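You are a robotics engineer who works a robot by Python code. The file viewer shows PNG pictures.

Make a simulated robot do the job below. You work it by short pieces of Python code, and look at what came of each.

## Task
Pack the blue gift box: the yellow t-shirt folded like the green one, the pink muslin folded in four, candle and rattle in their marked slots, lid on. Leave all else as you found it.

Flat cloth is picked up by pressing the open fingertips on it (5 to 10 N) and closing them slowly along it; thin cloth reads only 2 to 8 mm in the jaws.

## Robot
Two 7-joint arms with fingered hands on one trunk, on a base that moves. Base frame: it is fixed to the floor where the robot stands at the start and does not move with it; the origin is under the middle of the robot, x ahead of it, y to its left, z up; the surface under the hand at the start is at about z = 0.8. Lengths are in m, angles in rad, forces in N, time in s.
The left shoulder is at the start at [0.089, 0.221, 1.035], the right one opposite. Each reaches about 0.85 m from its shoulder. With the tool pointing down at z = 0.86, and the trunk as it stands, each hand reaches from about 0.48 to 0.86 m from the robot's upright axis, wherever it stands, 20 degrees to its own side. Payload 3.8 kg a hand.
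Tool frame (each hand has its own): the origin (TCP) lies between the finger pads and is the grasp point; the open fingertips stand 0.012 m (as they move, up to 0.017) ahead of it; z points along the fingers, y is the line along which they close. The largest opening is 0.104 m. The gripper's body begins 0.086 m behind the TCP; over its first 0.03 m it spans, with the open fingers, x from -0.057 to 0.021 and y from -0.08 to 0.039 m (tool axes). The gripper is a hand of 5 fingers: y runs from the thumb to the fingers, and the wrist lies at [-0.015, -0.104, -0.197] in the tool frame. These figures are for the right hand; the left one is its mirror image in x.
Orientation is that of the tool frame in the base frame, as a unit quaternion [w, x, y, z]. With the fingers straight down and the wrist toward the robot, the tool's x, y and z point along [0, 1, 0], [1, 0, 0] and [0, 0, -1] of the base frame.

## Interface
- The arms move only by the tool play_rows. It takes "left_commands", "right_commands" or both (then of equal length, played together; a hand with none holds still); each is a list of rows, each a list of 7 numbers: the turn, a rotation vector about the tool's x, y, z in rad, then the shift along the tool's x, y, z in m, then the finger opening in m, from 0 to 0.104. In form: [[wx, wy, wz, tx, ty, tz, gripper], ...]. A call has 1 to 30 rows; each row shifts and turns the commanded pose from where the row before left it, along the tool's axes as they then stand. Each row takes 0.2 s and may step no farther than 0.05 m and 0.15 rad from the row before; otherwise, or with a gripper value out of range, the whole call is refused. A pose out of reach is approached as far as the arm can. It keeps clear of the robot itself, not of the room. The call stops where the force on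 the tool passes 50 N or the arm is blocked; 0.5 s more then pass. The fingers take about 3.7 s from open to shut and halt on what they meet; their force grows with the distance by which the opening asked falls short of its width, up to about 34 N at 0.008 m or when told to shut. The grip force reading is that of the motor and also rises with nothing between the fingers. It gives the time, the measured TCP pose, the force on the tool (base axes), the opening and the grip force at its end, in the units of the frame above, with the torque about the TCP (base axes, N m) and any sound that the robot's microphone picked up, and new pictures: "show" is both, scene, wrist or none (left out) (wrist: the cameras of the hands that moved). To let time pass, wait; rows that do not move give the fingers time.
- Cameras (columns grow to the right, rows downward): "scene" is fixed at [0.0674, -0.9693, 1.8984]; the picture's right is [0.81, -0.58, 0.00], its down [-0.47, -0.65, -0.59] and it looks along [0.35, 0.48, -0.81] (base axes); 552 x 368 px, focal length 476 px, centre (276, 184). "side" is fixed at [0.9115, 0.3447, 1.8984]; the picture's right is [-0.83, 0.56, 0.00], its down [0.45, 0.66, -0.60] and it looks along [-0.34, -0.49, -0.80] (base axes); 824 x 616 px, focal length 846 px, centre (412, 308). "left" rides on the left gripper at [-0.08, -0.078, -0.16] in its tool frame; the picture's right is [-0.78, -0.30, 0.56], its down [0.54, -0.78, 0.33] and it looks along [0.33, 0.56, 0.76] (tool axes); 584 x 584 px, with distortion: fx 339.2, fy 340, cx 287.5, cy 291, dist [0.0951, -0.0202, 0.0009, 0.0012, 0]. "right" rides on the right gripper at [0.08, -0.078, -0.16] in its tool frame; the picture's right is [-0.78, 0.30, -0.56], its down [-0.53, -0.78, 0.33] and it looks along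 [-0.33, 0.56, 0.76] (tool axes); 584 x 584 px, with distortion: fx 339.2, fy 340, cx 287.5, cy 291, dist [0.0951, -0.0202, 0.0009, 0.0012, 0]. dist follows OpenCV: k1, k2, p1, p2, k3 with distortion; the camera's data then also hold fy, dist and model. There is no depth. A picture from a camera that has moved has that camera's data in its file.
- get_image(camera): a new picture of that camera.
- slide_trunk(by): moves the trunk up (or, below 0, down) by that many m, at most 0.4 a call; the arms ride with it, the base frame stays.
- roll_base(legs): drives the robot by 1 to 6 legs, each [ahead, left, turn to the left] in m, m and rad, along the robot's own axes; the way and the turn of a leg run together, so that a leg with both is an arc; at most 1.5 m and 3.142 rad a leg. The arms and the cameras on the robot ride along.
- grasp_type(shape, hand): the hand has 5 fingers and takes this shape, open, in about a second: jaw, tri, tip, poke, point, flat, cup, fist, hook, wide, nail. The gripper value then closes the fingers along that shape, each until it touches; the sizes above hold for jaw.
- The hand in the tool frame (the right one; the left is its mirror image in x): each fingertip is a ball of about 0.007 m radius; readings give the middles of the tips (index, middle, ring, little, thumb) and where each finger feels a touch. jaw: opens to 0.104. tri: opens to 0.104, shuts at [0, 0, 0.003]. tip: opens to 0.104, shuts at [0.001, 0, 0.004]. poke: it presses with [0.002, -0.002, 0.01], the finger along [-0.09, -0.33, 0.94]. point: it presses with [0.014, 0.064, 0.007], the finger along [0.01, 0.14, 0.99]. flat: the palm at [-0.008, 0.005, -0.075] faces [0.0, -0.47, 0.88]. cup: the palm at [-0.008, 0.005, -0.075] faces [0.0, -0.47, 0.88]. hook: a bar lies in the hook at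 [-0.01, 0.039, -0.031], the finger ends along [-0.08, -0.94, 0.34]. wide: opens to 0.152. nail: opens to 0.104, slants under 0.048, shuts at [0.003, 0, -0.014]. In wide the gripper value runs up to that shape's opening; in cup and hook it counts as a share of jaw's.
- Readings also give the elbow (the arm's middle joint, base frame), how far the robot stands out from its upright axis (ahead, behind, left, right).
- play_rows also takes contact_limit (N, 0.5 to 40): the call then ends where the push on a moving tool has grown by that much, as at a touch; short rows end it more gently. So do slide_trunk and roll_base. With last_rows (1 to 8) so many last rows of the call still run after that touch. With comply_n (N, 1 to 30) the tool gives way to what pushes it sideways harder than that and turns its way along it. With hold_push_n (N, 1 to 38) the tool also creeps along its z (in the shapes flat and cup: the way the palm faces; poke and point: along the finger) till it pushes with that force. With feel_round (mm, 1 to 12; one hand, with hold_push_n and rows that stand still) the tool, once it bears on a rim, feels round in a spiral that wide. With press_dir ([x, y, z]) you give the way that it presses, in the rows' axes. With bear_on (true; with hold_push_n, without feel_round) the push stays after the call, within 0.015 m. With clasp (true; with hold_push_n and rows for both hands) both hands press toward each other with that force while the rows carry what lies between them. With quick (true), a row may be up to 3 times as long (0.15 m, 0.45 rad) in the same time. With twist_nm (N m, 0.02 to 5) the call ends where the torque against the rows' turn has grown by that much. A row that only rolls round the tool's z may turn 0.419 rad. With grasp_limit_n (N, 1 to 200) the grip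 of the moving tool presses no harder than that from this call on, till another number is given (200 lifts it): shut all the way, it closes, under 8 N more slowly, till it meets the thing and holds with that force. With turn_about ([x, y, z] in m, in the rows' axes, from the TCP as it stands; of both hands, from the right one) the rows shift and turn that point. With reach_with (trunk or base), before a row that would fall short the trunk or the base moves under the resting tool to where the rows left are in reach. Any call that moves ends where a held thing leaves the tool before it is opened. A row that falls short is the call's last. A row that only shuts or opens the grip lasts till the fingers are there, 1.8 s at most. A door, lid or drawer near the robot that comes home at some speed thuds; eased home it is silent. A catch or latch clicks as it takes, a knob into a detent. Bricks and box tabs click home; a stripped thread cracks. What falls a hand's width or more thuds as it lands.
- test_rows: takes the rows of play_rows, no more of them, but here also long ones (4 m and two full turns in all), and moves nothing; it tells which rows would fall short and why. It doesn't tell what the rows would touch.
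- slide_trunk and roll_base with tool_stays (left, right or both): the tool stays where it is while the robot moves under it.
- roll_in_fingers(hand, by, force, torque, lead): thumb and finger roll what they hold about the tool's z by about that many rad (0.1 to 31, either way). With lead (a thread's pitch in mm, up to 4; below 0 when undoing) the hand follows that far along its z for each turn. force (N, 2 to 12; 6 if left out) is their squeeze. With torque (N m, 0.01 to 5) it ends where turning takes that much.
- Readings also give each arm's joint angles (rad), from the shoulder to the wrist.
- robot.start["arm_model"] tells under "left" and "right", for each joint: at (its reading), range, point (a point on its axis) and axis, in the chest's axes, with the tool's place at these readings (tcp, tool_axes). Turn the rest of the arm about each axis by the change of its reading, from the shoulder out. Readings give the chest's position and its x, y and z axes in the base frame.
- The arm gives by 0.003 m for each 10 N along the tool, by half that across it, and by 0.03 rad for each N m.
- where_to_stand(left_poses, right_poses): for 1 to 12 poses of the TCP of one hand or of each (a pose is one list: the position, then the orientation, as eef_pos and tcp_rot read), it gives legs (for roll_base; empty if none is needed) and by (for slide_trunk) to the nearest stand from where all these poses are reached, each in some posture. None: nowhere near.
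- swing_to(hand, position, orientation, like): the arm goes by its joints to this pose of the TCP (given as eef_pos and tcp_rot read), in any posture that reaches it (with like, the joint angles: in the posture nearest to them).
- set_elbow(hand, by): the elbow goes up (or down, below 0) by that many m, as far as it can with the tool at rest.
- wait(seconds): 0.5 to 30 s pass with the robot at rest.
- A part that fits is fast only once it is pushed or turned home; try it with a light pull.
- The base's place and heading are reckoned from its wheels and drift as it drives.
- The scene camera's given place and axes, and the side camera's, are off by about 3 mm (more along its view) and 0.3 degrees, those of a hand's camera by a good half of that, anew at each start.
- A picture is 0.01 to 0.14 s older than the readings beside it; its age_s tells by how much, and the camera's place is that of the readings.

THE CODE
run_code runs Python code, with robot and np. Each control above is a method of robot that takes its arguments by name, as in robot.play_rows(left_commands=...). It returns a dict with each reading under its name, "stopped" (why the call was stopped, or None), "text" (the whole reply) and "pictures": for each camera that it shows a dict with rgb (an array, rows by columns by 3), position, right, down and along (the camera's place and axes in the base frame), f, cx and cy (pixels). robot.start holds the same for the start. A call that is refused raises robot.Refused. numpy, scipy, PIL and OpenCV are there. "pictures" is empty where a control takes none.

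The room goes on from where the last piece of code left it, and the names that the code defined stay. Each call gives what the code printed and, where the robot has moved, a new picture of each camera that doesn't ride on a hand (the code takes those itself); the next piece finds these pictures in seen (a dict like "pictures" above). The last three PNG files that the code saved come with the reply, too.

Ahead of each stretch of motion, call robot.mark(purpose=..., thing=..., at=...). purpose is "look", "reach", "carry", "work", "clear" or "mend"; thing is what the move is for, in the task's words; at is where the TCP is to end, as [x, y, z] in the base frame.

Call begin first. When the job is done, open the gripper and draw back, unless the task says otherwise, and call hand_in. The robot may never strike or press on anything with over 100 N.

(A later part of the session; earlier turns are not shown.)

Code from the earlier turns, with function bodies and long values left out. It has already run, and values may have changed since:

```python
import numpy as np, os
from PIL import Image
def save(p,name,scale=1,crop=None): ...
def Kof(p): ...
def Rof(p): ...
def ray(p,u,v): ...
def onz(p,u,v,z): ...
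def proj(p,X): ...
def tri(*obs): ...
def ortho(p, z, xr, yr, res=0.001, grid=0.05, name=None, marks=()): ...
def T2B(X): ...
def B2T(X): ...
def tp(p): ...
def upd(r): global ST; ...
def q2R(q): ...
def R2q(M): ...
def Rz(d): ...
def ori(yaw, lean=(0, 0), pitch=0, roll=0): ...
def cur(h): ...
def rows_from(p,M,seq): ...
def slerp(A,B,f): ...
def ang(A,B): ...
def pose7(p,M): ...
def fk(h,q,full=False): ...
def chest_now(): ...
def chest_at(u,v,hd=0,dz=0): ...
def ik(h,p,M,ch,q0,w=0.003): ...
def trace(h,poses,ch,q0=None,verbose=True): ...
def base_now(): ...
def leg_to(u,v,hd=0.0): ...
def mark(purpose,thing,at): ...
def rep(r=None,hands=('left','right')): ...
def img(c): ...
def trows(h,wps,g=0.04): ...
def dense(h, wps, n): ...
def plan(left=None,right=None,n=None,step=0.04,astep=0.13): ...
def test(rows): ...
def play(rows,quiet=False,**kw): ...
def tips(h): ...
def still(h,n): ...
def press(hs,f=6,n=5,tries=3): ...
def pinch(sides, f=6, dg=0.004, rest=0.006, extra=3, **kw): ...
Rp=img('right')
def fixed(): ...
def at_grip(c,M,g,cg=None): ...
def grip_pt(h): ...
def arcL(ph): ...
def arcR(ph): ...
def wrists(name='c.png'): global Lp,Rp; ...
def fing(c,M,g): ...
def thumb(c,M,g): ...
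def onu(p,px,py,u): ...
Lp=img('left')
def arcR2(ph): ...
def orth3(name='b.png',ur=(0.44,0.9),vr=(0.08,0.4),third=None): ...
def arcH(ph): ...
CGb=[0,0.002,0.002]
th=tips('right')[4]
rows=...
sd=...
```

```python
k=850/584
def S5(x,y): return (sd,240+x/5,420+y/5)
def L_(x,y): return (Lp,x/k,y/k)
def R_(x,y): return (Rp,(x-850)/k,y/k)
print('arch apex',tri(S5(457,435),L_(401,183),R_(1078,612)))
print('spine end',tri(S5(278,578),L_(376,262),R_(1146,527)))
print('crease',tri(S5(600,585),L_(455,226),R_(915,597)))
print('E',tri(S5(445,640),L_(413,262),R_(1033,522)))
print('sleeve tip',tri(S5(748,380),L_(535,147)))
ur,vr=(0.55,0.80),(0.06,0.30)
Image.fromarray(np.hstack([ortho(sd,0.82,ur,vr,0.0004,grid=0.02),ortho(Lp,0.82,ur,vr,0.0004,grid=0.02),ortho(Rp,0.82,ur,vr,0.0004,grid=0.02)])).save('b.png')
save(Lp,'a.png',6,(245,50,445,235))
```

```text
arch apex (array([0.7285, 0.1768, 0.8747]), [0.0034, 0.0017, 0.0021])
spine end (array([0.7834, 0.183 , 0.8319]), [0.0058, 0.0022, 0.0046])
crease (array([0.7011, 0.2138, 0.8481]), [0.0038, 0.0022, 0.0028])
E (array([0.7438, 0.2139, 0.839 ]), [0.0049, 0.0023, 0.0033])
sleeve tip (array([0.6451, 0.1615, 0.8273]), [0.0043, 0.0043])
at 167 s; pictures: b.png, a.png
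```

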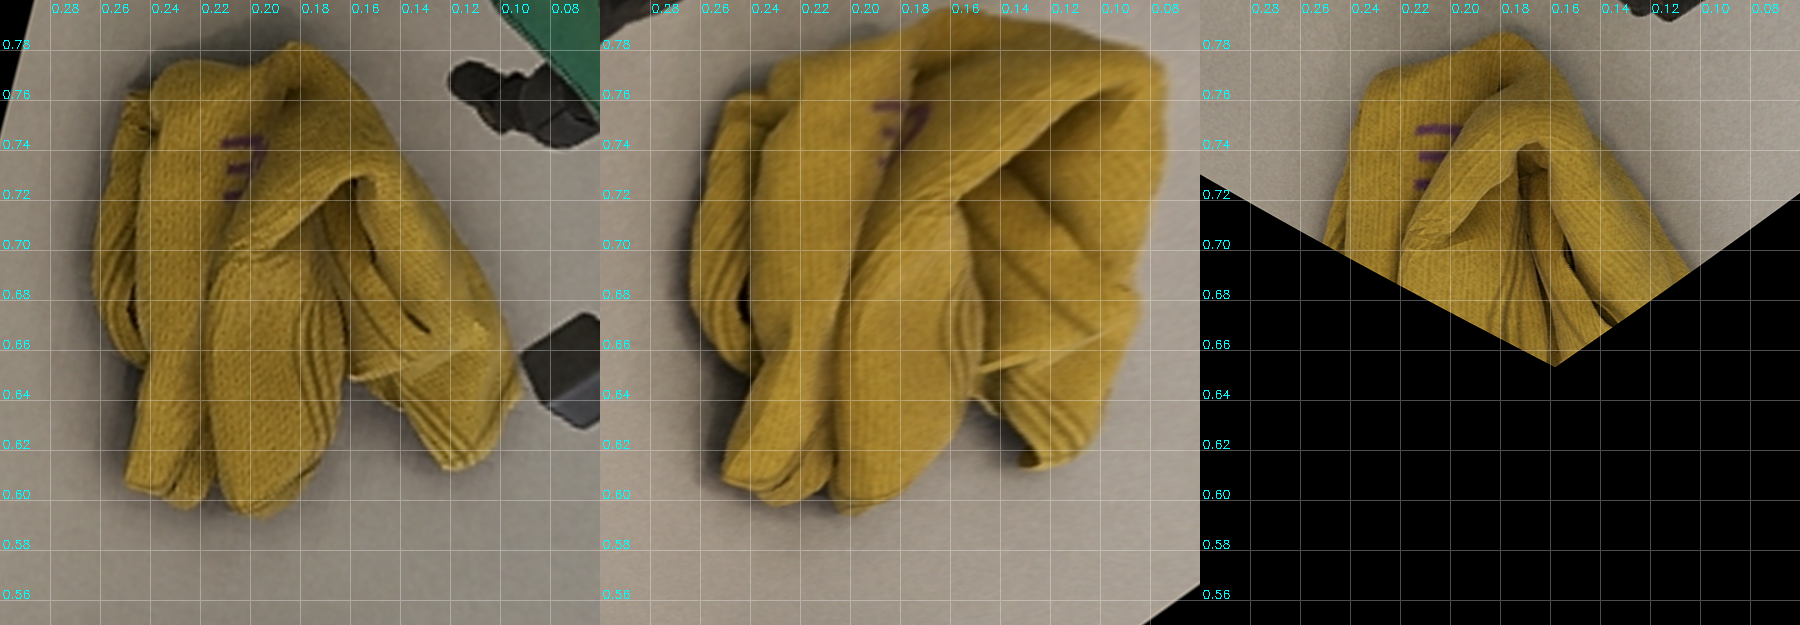

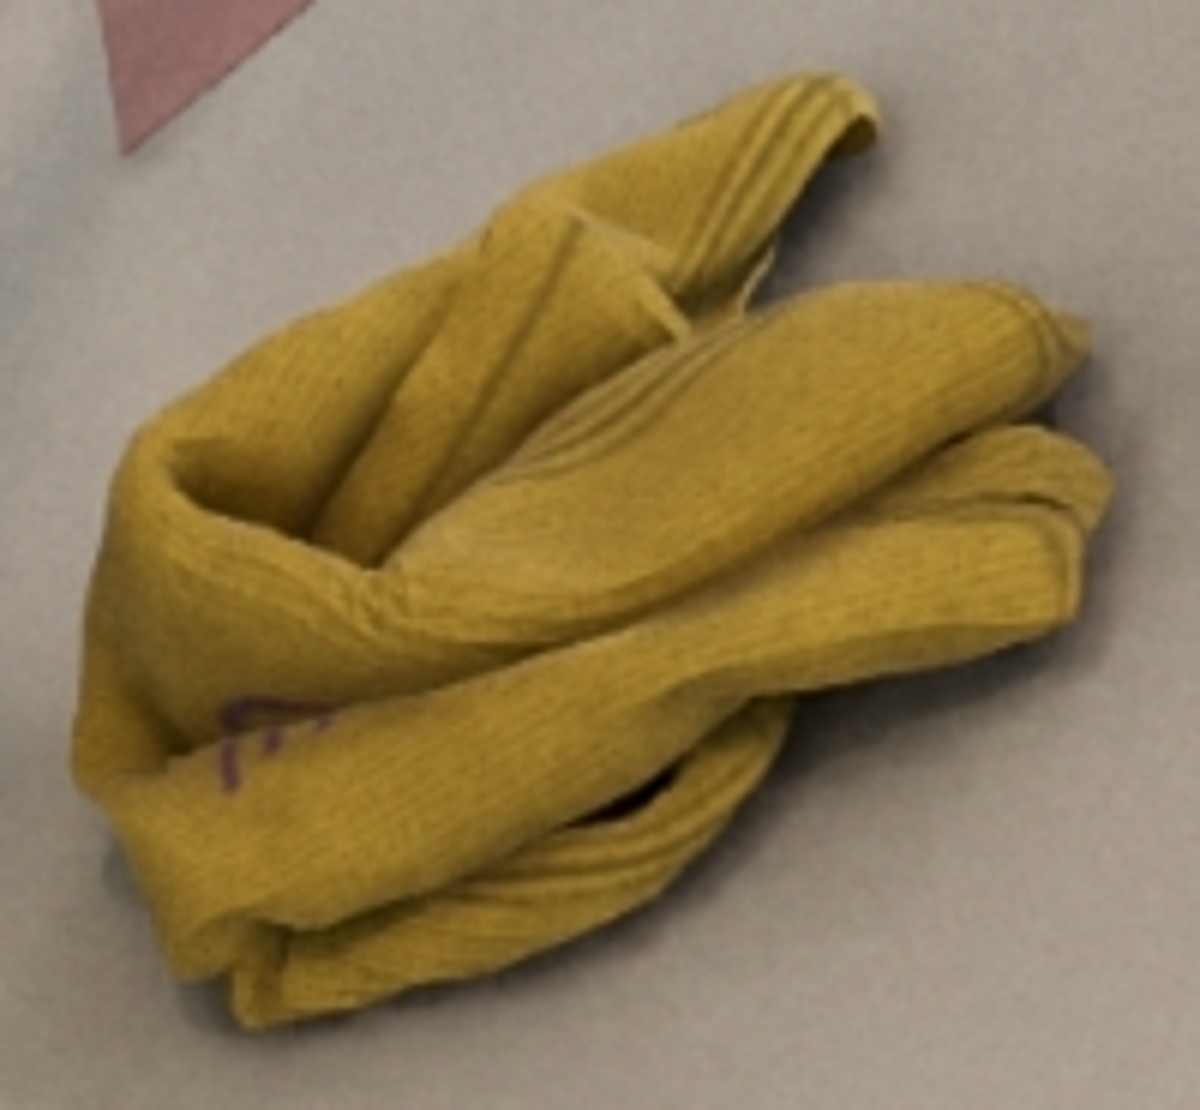

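```python
sc,sd=fixed()
wrists()
print(cur('left'),cur('right'))
print(base_now())
```

```text
(array([0.6995, 0.44  , 0.9297]), array([[ 0.9657,  0.2598,  0.0026],
       [ 0.2598, -0.9657,  0.005 ],
       [ 0.0038, -0.0042, -1.    ]])) (array([0.7904, 0.1614, 0.9074]), array([[-0.4233,  0.9059,  0.0089],
       [ 0.906 ,  0.4233,  0.0006],
       [-0.0032,  0.0084, -1.    ]]))
(np.float64(0.12603267877429017), np.float64(0.21894751398674656), np.float64(-0.0051888203491397))
at 167 s; pictures: c.png
```

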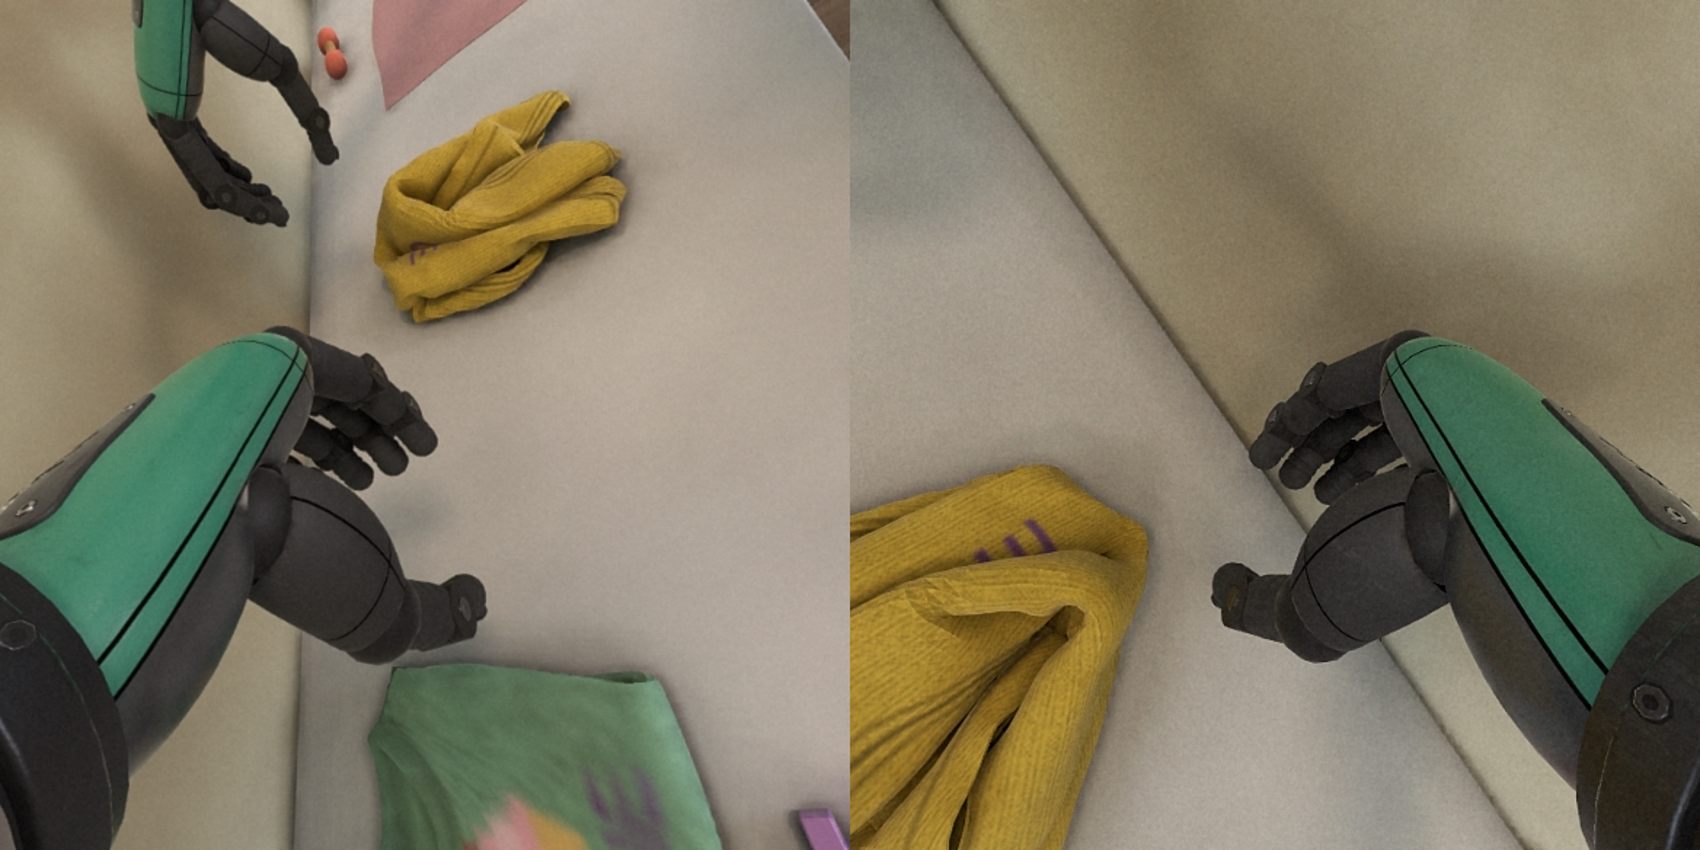

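```python
save(sc,'a.png',2.5)
save(sd,'b.png',2)
print(proj(sc,[[0.69,0.18,0.82]]),proj(sd,[[0.69,0.18,0.82]]))
ims=[ortho(p,0.825,(0.55,0.85),(0.05,0.32),0.0005) for p in (sc,sd,Lp)]
Image.fromarray(np.hstack(ims)).save('c.png')
```

```text
[[274.1352 105.5822]] [[363.0851 516.6476]]
at 167 s; pictures: a.png, b.png, c.png
```

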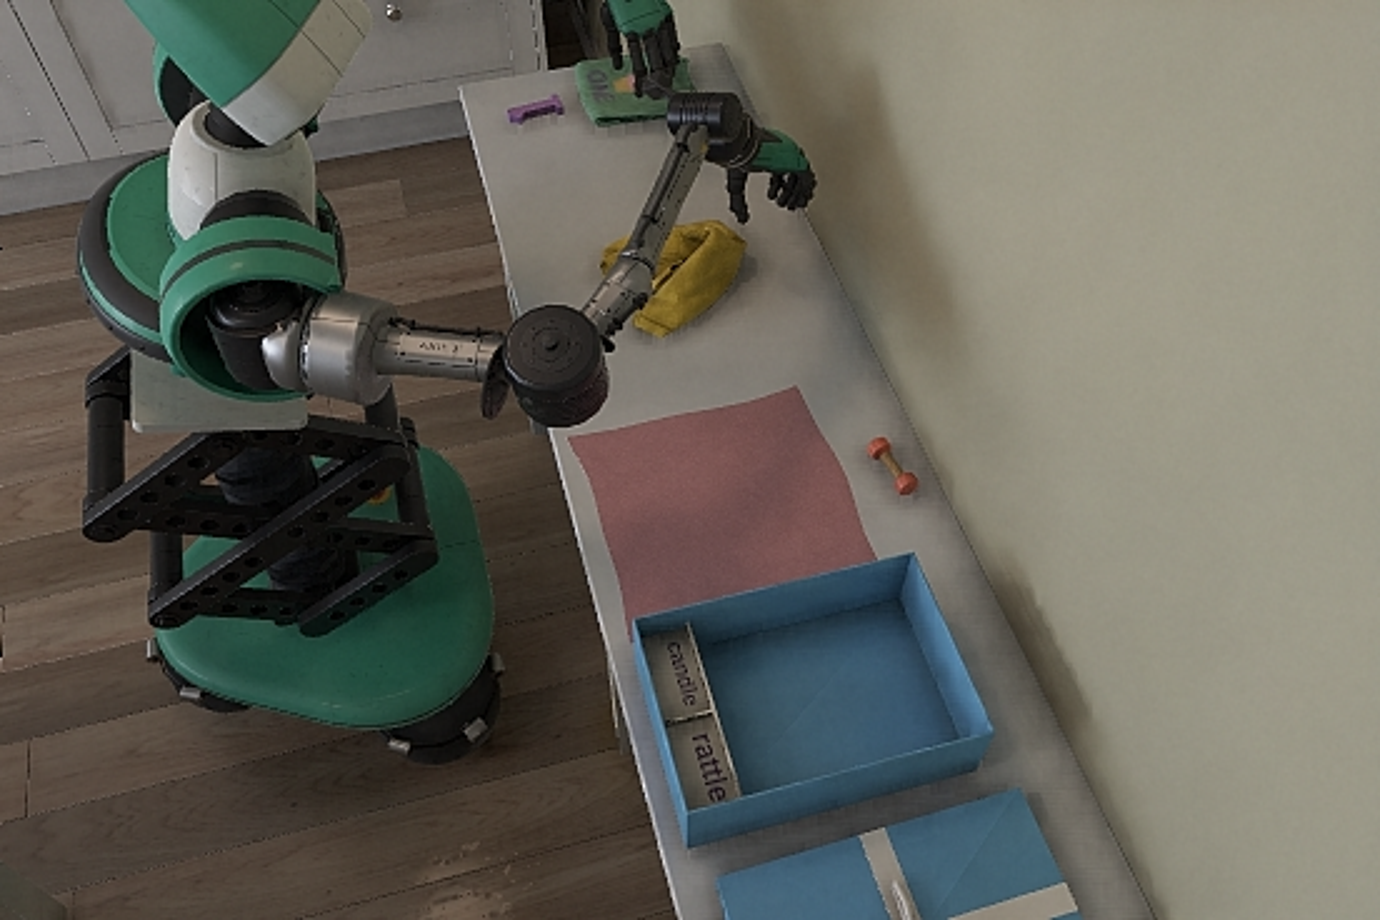

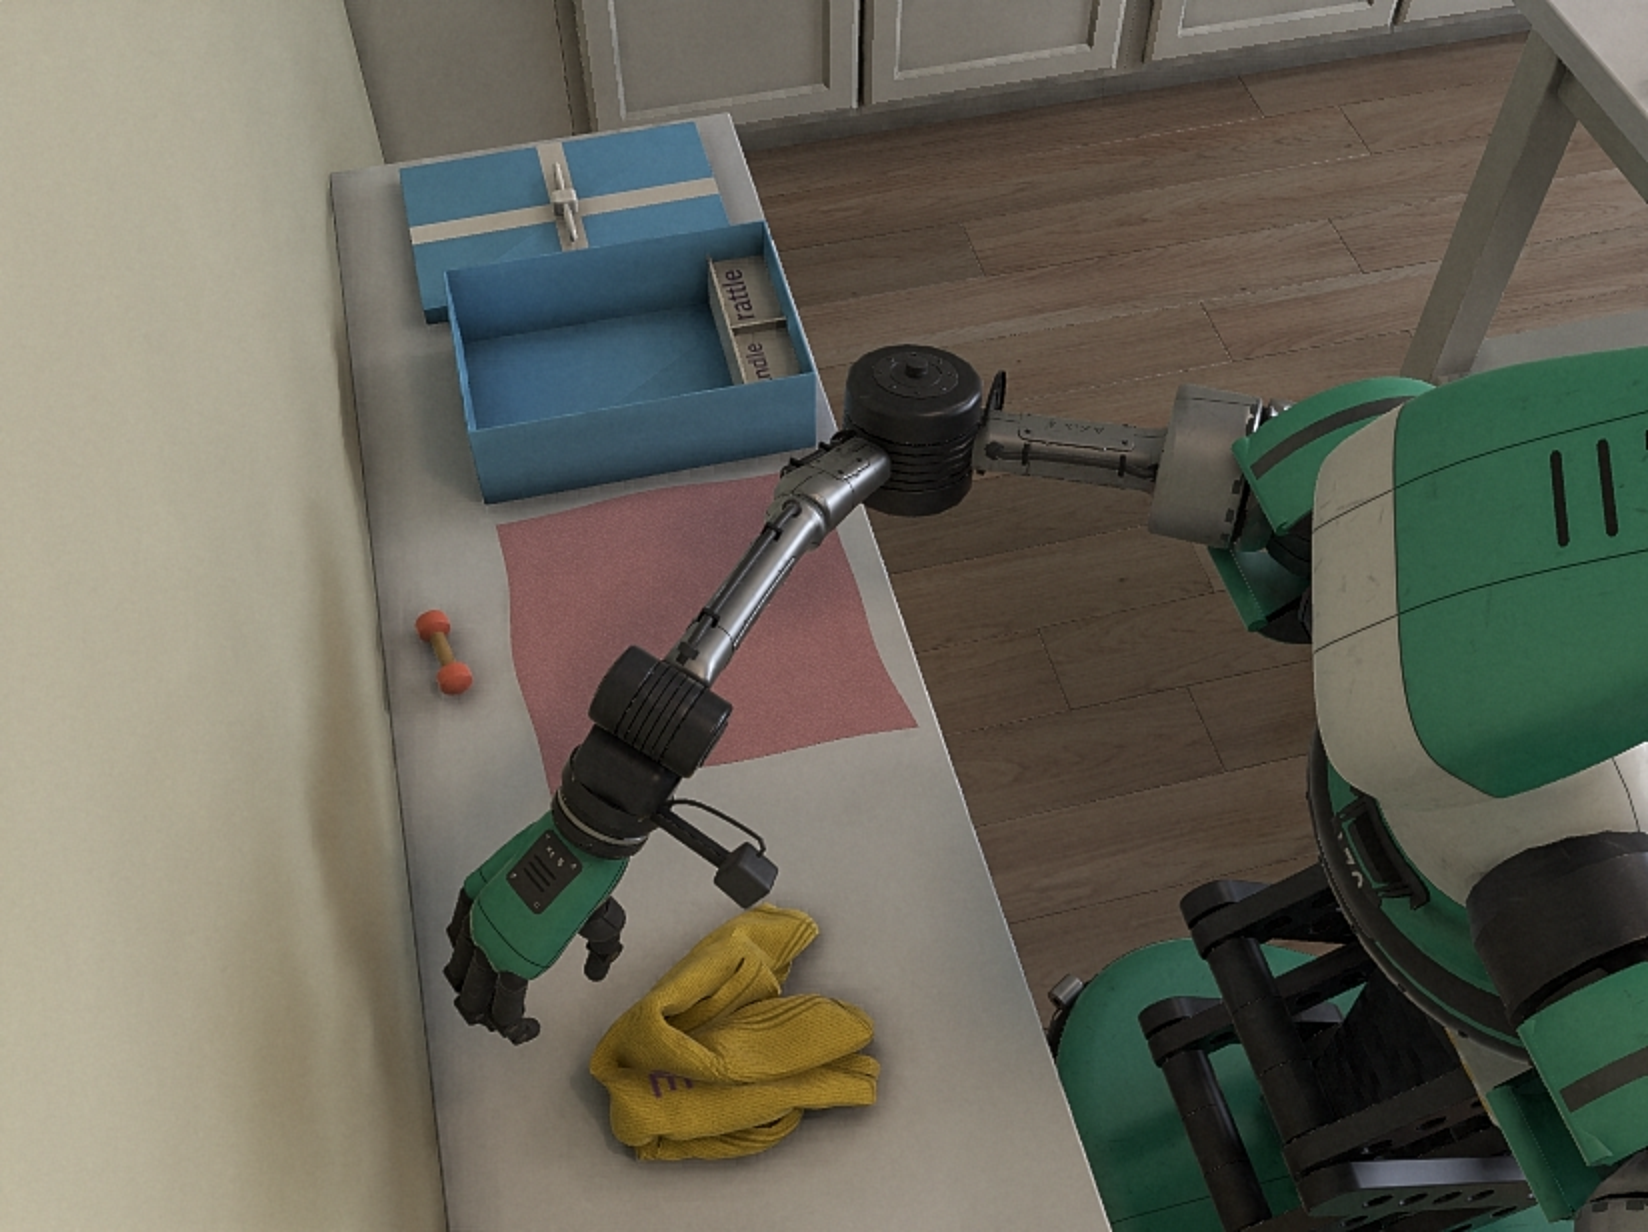

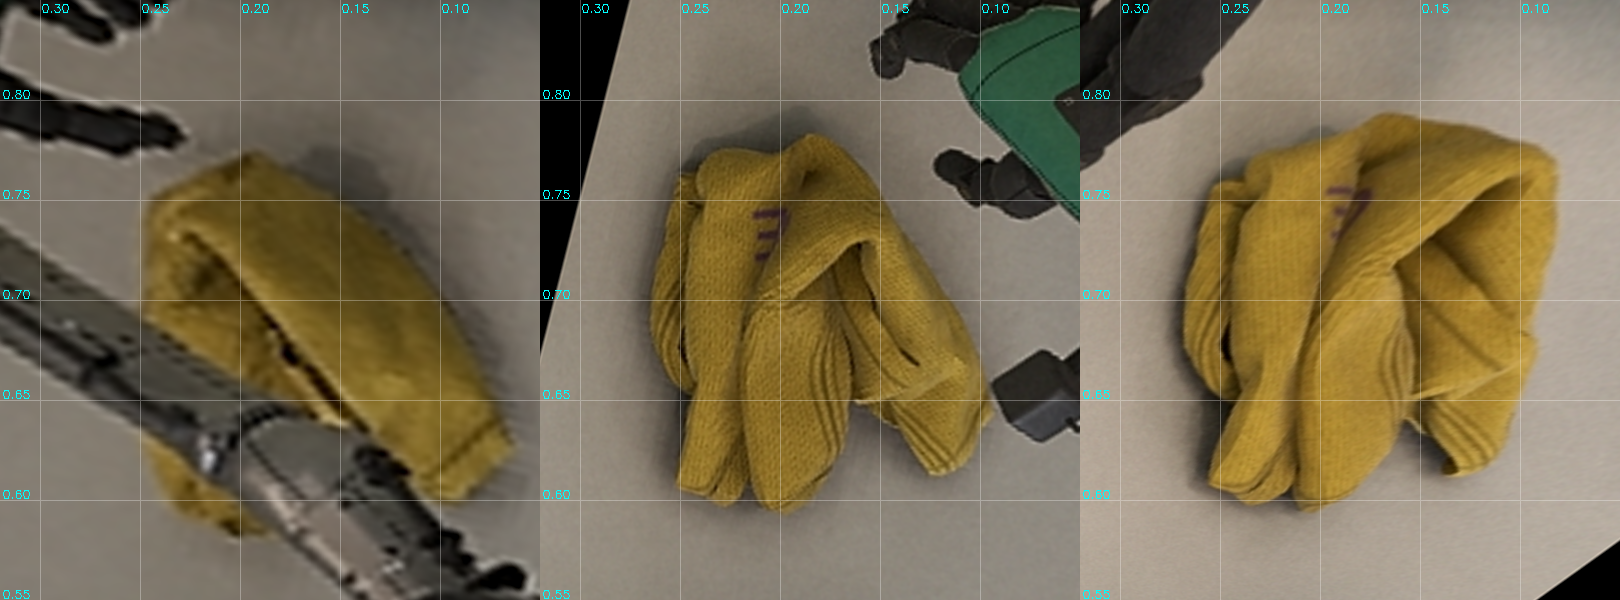

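```python
M1=ori(80,lean=(-12,0))
c=np.array([0.737,0.180,0.853])
w=[at_grip([0.765,0.172,0.925],ori(50,lean=(-6,0)),0.06,CGb),at_grip(c+[-0.006,0,0.045],M1,0.078,CGb)]
rows=plan(right=w); print(len(rows['right_commands'])); test(rows)
print(trows('right',[(w[0][0],w[0][1]),(w[1][0],w[1][1]),(c,M1),(np.array([0.775,0.11,0.84]),ori(95,lean=(0,-25)))],0.06))
```

```text
9
rows 9 | every row is in reach
[[-0.07618847163340704, -0.059327020786021915, -0.43526438091211955, 0.019473877614109483, -0.02033603767452968, -0.019687502218672933, 0.06], [-0.04476572364174722, -0.09600040415134525, -0.5231157826276385, 0.032365804494019566, -0.017286026737775698, 0.023345381987428093, 0.06], [0.0, 0.0, 0.0, 0.003434162982906604, 0.0013944644099633105, 0.047264112177927864, 0.06], [-0.4260933376818303, 0.22527523951918893, -0.21103298104056778, -0.046098501801047236, -0.06295145319423973, 0.020616563060614344, 0.06]]
at 167 s; pictures: scene, side
```

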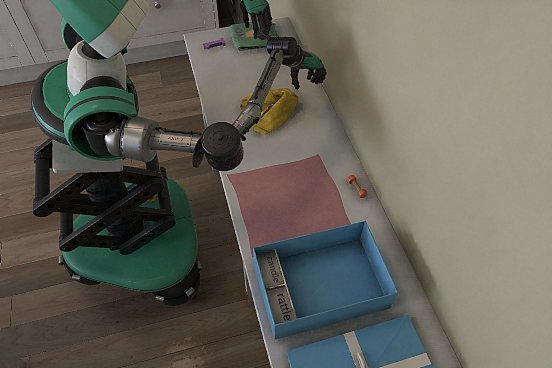

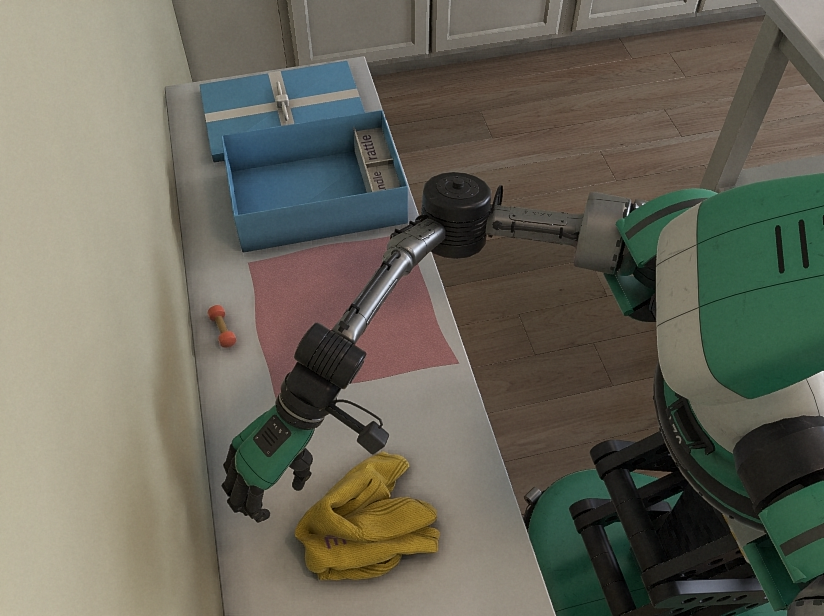

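```python
mark('mend','yellow t-shirt',c)
play(rows)
wrists(); sc,sd=fixed()
print(tips('right'))
save(sd,'a.png',3,(250,400,500,616))
```

```text
right p [0.7301 0.1783 0.8999] z [ 0.2  -0.   -0.98] y [0.17 0.98 0.03] F [-0.1  0.3  0.4] open 0.0768 gf 0.0 q [ 1.7   0.63 -1.19  1.57  1.62 -1.17 -0.58] elb [ 0.47 -0.16  1.  ]
  > t: 168.9
  > right joints allow a turn about the tool's z of: [3.491, -2.269]
[[0.7332 0.2248 0.8968]
 [0.7495 0.2213 0.8997]
 [0.7653 0.2192 0.9071]
 [0.7756 0.2158 0.9236]
 [0.7228 0.1317 0.895 ]]
at 169 s; pictures: scene, side, c.png, a.png
```

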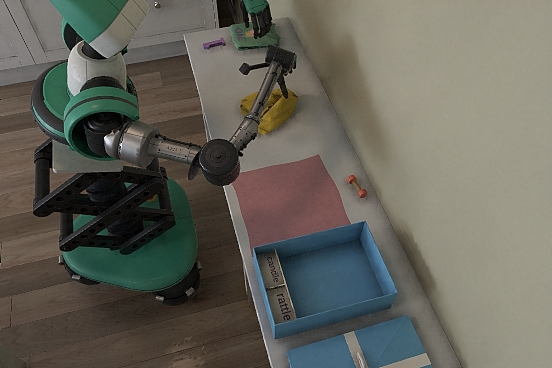

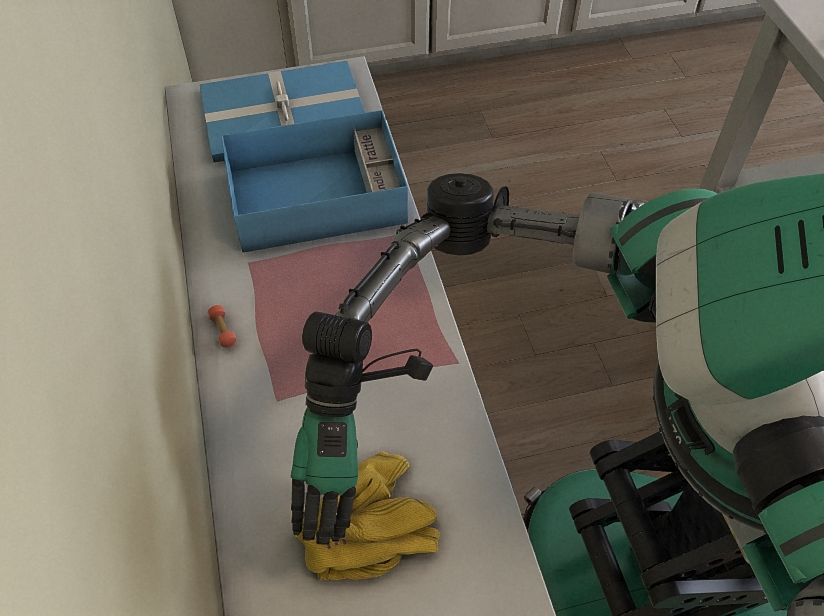

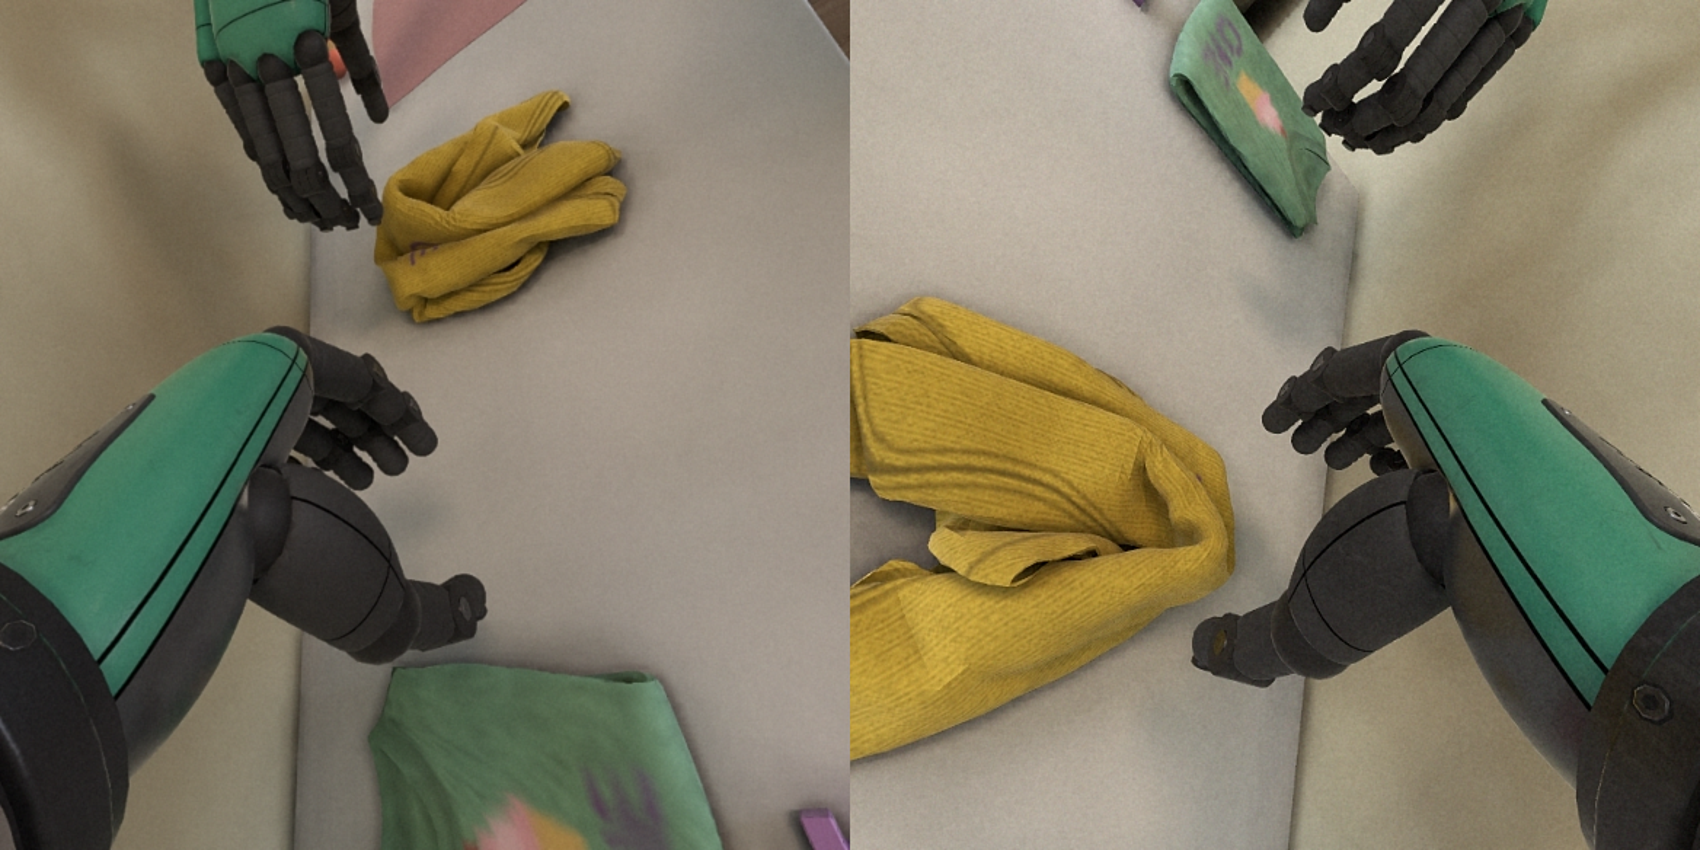

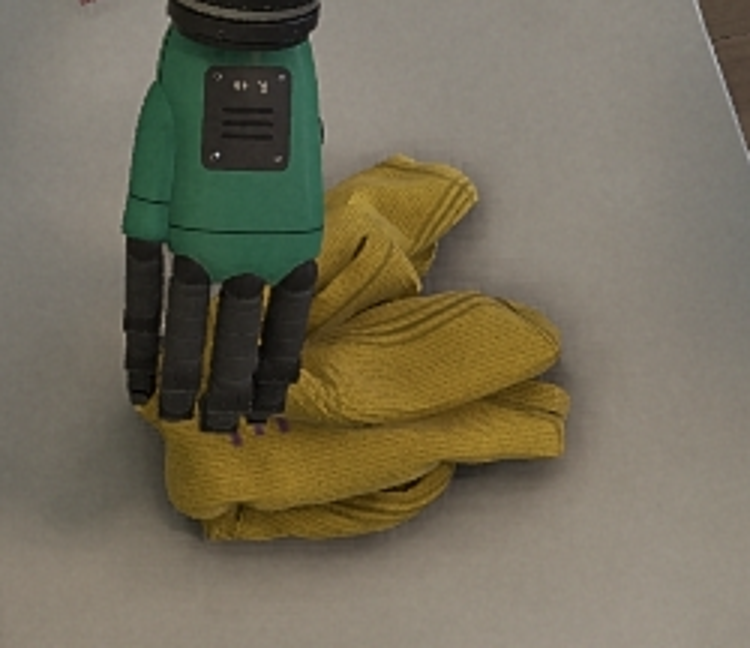

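```python
c=np.array([0.738,0.181,0.854])
rows=plan(right=[at_grip(c,M1,0.072,CGb)],n=3)
play(rows,quiet=True)
rows={'right_commands':[[0,0,0,0,0,0,g] for g in (0.04,0.0,0.0)]}
play(rows,grasp_limit_n=25)
wrists(); sc,sd=fixed()
print(tips('right'))
save(sd,'a.png',3,(250,400,500,616))
```

```text
right p [0.7367 0.1798 0.8571] z [ 0.21 -0.   -0.98] y [0.17 0.98 0.03] F [ 0.1 -0.2  0.7] open 0.0 gf 25.0 q [ 1.62  0.62 -1.22  1.57  1.57 -1.1  -0.61] elb [ 0.46 -0.15  0.99]
  > t: 174.0
  > left_mean force: [0.02, 0.0, -0.27]
  > right_mean force: [0.09, -0.26, 0.63]
  > right joints allow a turn about the tool's z of: [3.491, -2.269]
[[0.7344 0.1901 0.8511]
 [0.7511 0.1818 0.8556]
 [0.7638 0.1753 0.8617]
 [0.7754 0.174  0.878 ]
 [0.7364 0.1706 0.8531]]
at 174 s; pictures: scene, side, c.png, a.png
```

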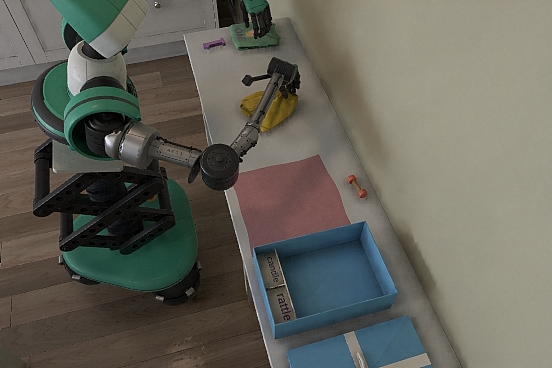

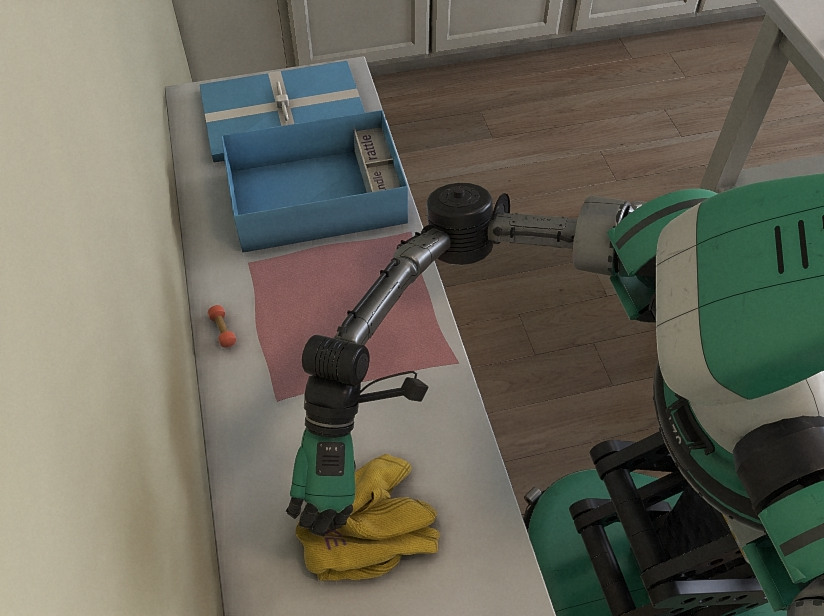

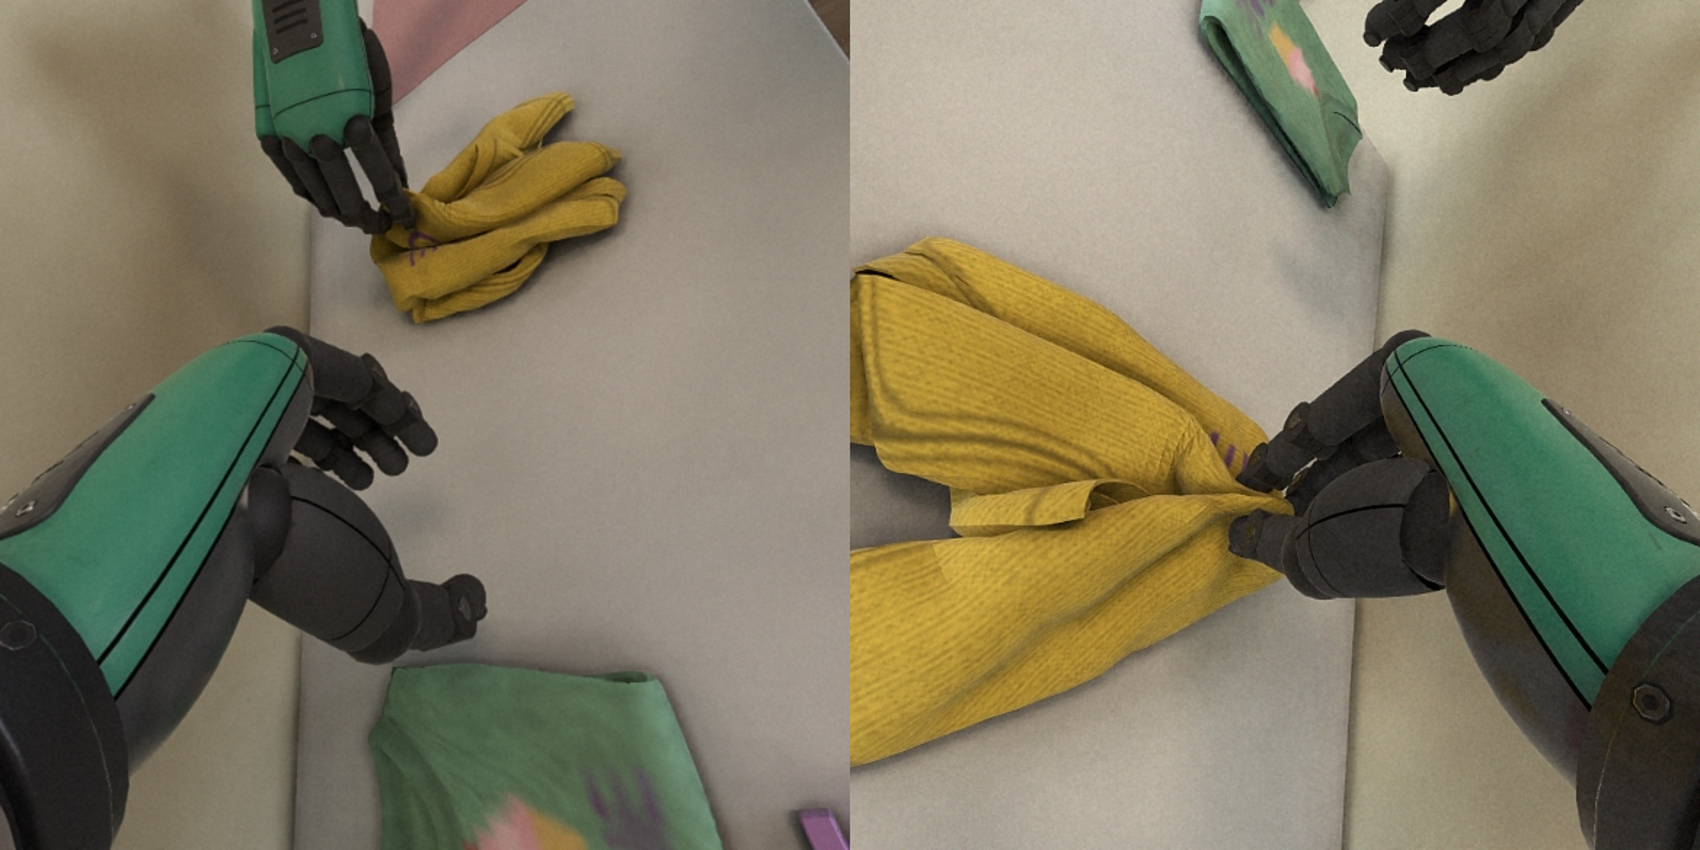

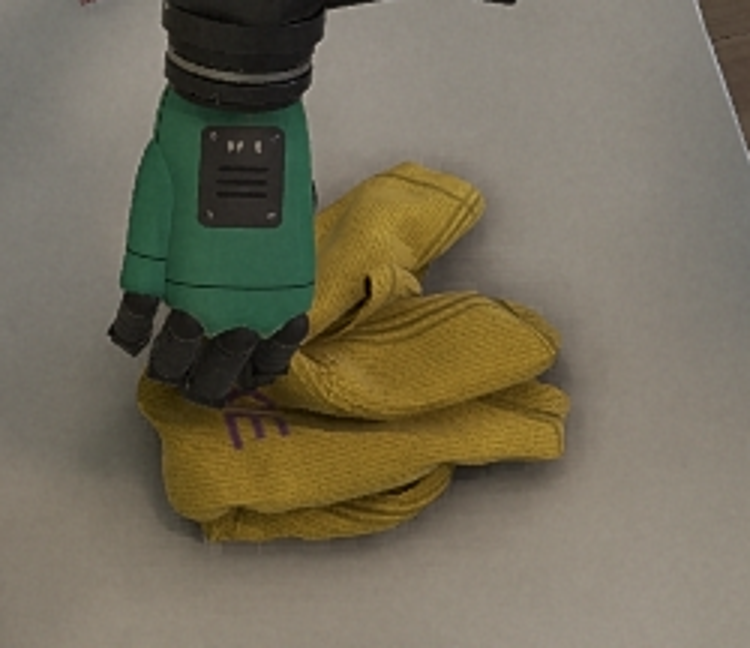

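```python
M2=ori(92,lean=(0,-18))
c2=np.array([0.772,0.122,0.848])
ML=ori(-80,lean=(0,8))
wl=[at_grip([0.735,0.315,0.905],ML,0.055,CGb)]
wr=[at_grip([0.755,0.155,0.860],ori(86,lean=(-5,-9)),0,CGb),at_grip(c2,M2,0,CGb)]
rows=plan(left=wl,right=wr,n=8); test(rows)
mark('mend','yellow t-shirt',c2)
play(rows)
wrists(); sc,sd=fixed()
save(sd,'a.png',3,(250,400,500,616))
```

```text
rows 8 | every row is in reach
left p [0.7349 0.3167 0.9077] z [-0.   -0.14 -0.99] y [ 0.18 -0.97  0.14] F [-0.4  0.1 -0.2] open 0.0534 gf 0.0 q [ 1.66  0.72 -1.11  1.39  1.92 -1.3  -0.76] elb [0.46 0.61 1.  ]
right p [0.7727 0.1196 0.8487] z [ 0.    0.31 -0.95] y [-0.04  0.95  0.31] F [-0.1  0.3  0.9] open 0.0 gf 25.2 q [ 1.55  0.5  -1.03  0.96  2.04 -1.4  -1.28] elb [ 0.48 -0.13  0.97]
  > t: 176.2
  > left joints allow a turn about the tool's z of: [1.047, -3.665]
  > right joints allow a turn about the tool's z of: [3.665, -0.349]
at 176 s; pictures: scene, side, c.png, a.png
```

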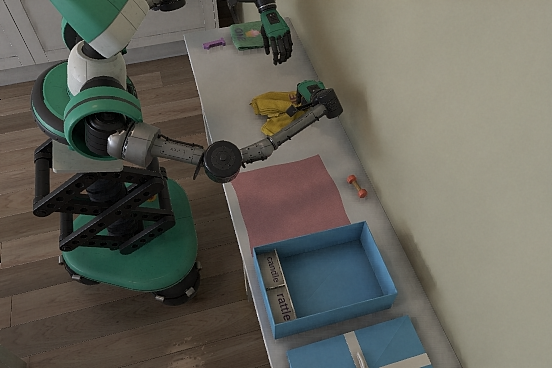

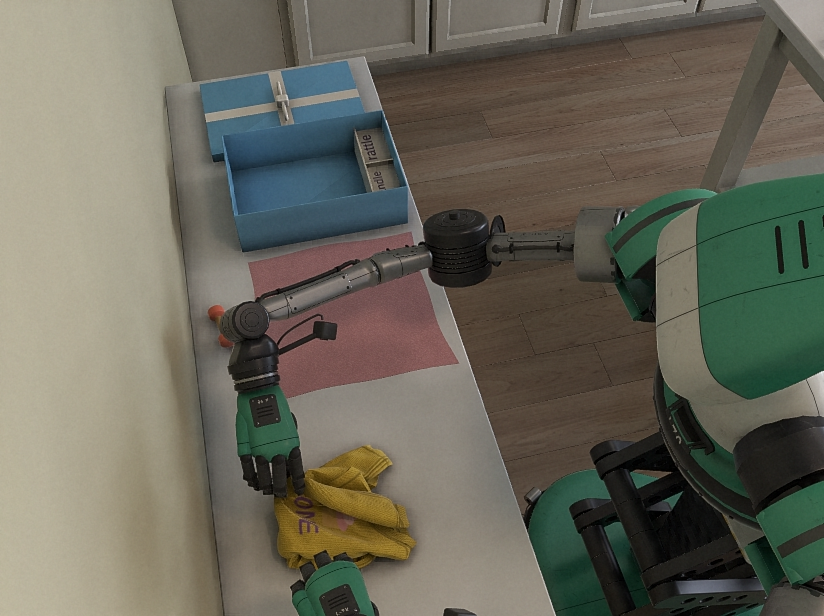

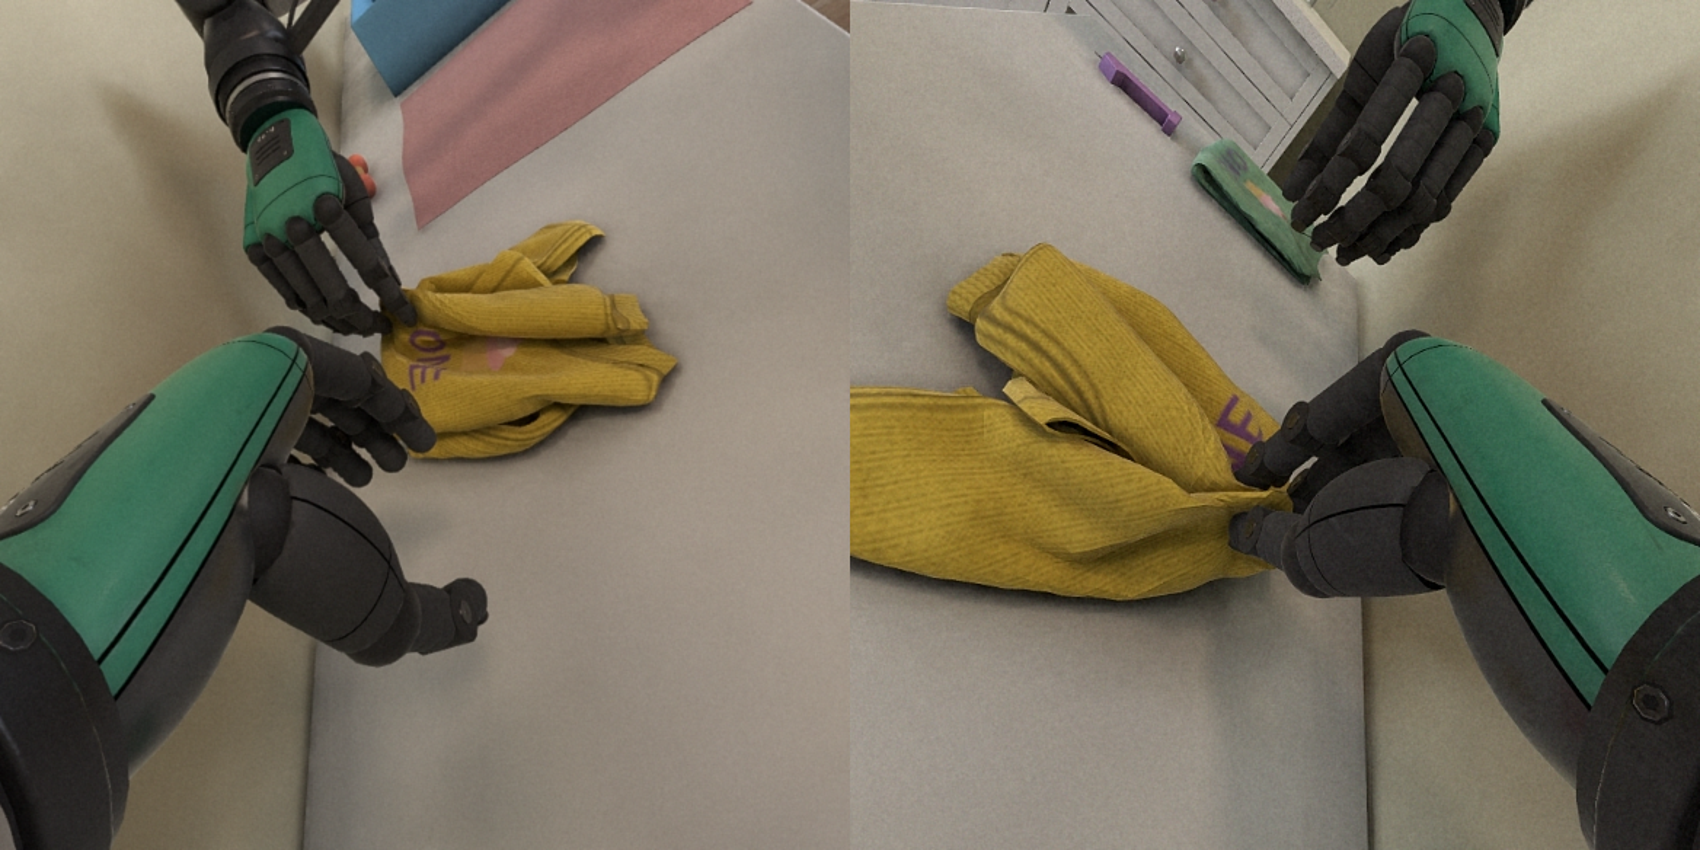

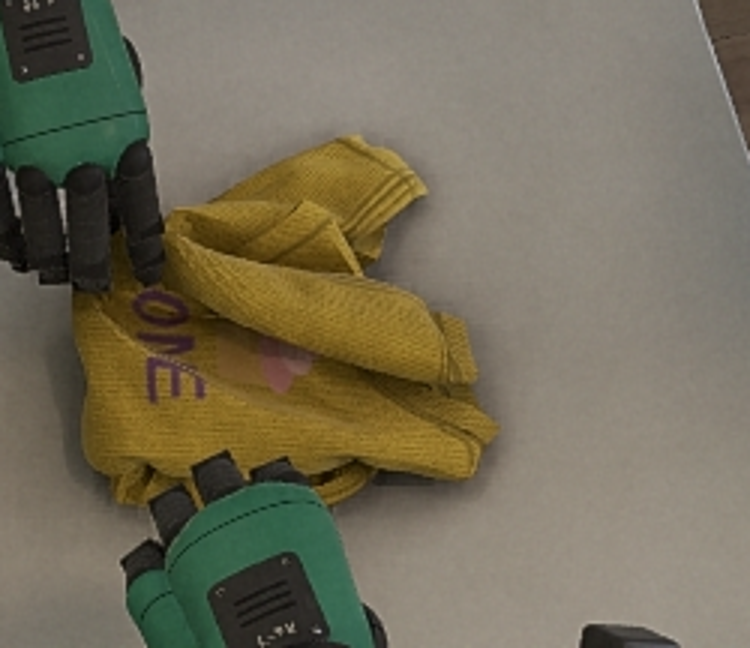

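```python
ims=[ortho(p,0.822,(0.55,0.85),(0.02,0.30),0.0005) for p in (sc,sd,Lp)]
Image.fromarray(np.hstack(ims)).save('c.png')
k=584/850
print(tri((sd,250+175/3,400+385/3),(Lp,424*k,377*k)))
for xy in [(85,450),(115,495),(150,505),(105,470),(150,470)]:
    print(xy,onz(sd,250+xy[0]/3,400+xy[1]/3,0.81),onz(sd,250+xy[0]/3,400+xy[1]/3,0.83))
print(tips('right'),tips('left'))
```

```text
(array([0.7629, 0.1909, 0.8509]), [0.0006, 0.0006])
(85, 450) [0.808  0.1938 0.81  ] [0.8067 0.202  0.83  ]
(115, 495) [0.7984 0.217  0.81  ] [0.7973 0.2248 0.83  ]
(150, 505) [0.7844 0.2251 0.81  ] [0.7835 0.2327 0.83  ]
(105, 470) [0.8009 0.2049 0.81  ] [0.7998 0.2129 0.83  ]
(150, 470) [0.7818 0.2097 0.81  ] [0.781  0.2176 0.83  ]
[[0.7638 0.1305 0.846 ]
 [0.7854 0.1248 0.845 ]
 [0.8005 0.1213 0.848 ]
 [0.8152 0.1188 0.8614]
 [0.7722 0.1155 0.8426]] [[0.7354 0.2815 0.9083]
 [0.7526 0.2852 0.9083]
 [0.7681 0.2876 0.9104]
 [0.7844 0.2894 0.924 ]
 [0.7293 0.3506 0.9   ]]
at 176 s; pictures: c.png
```

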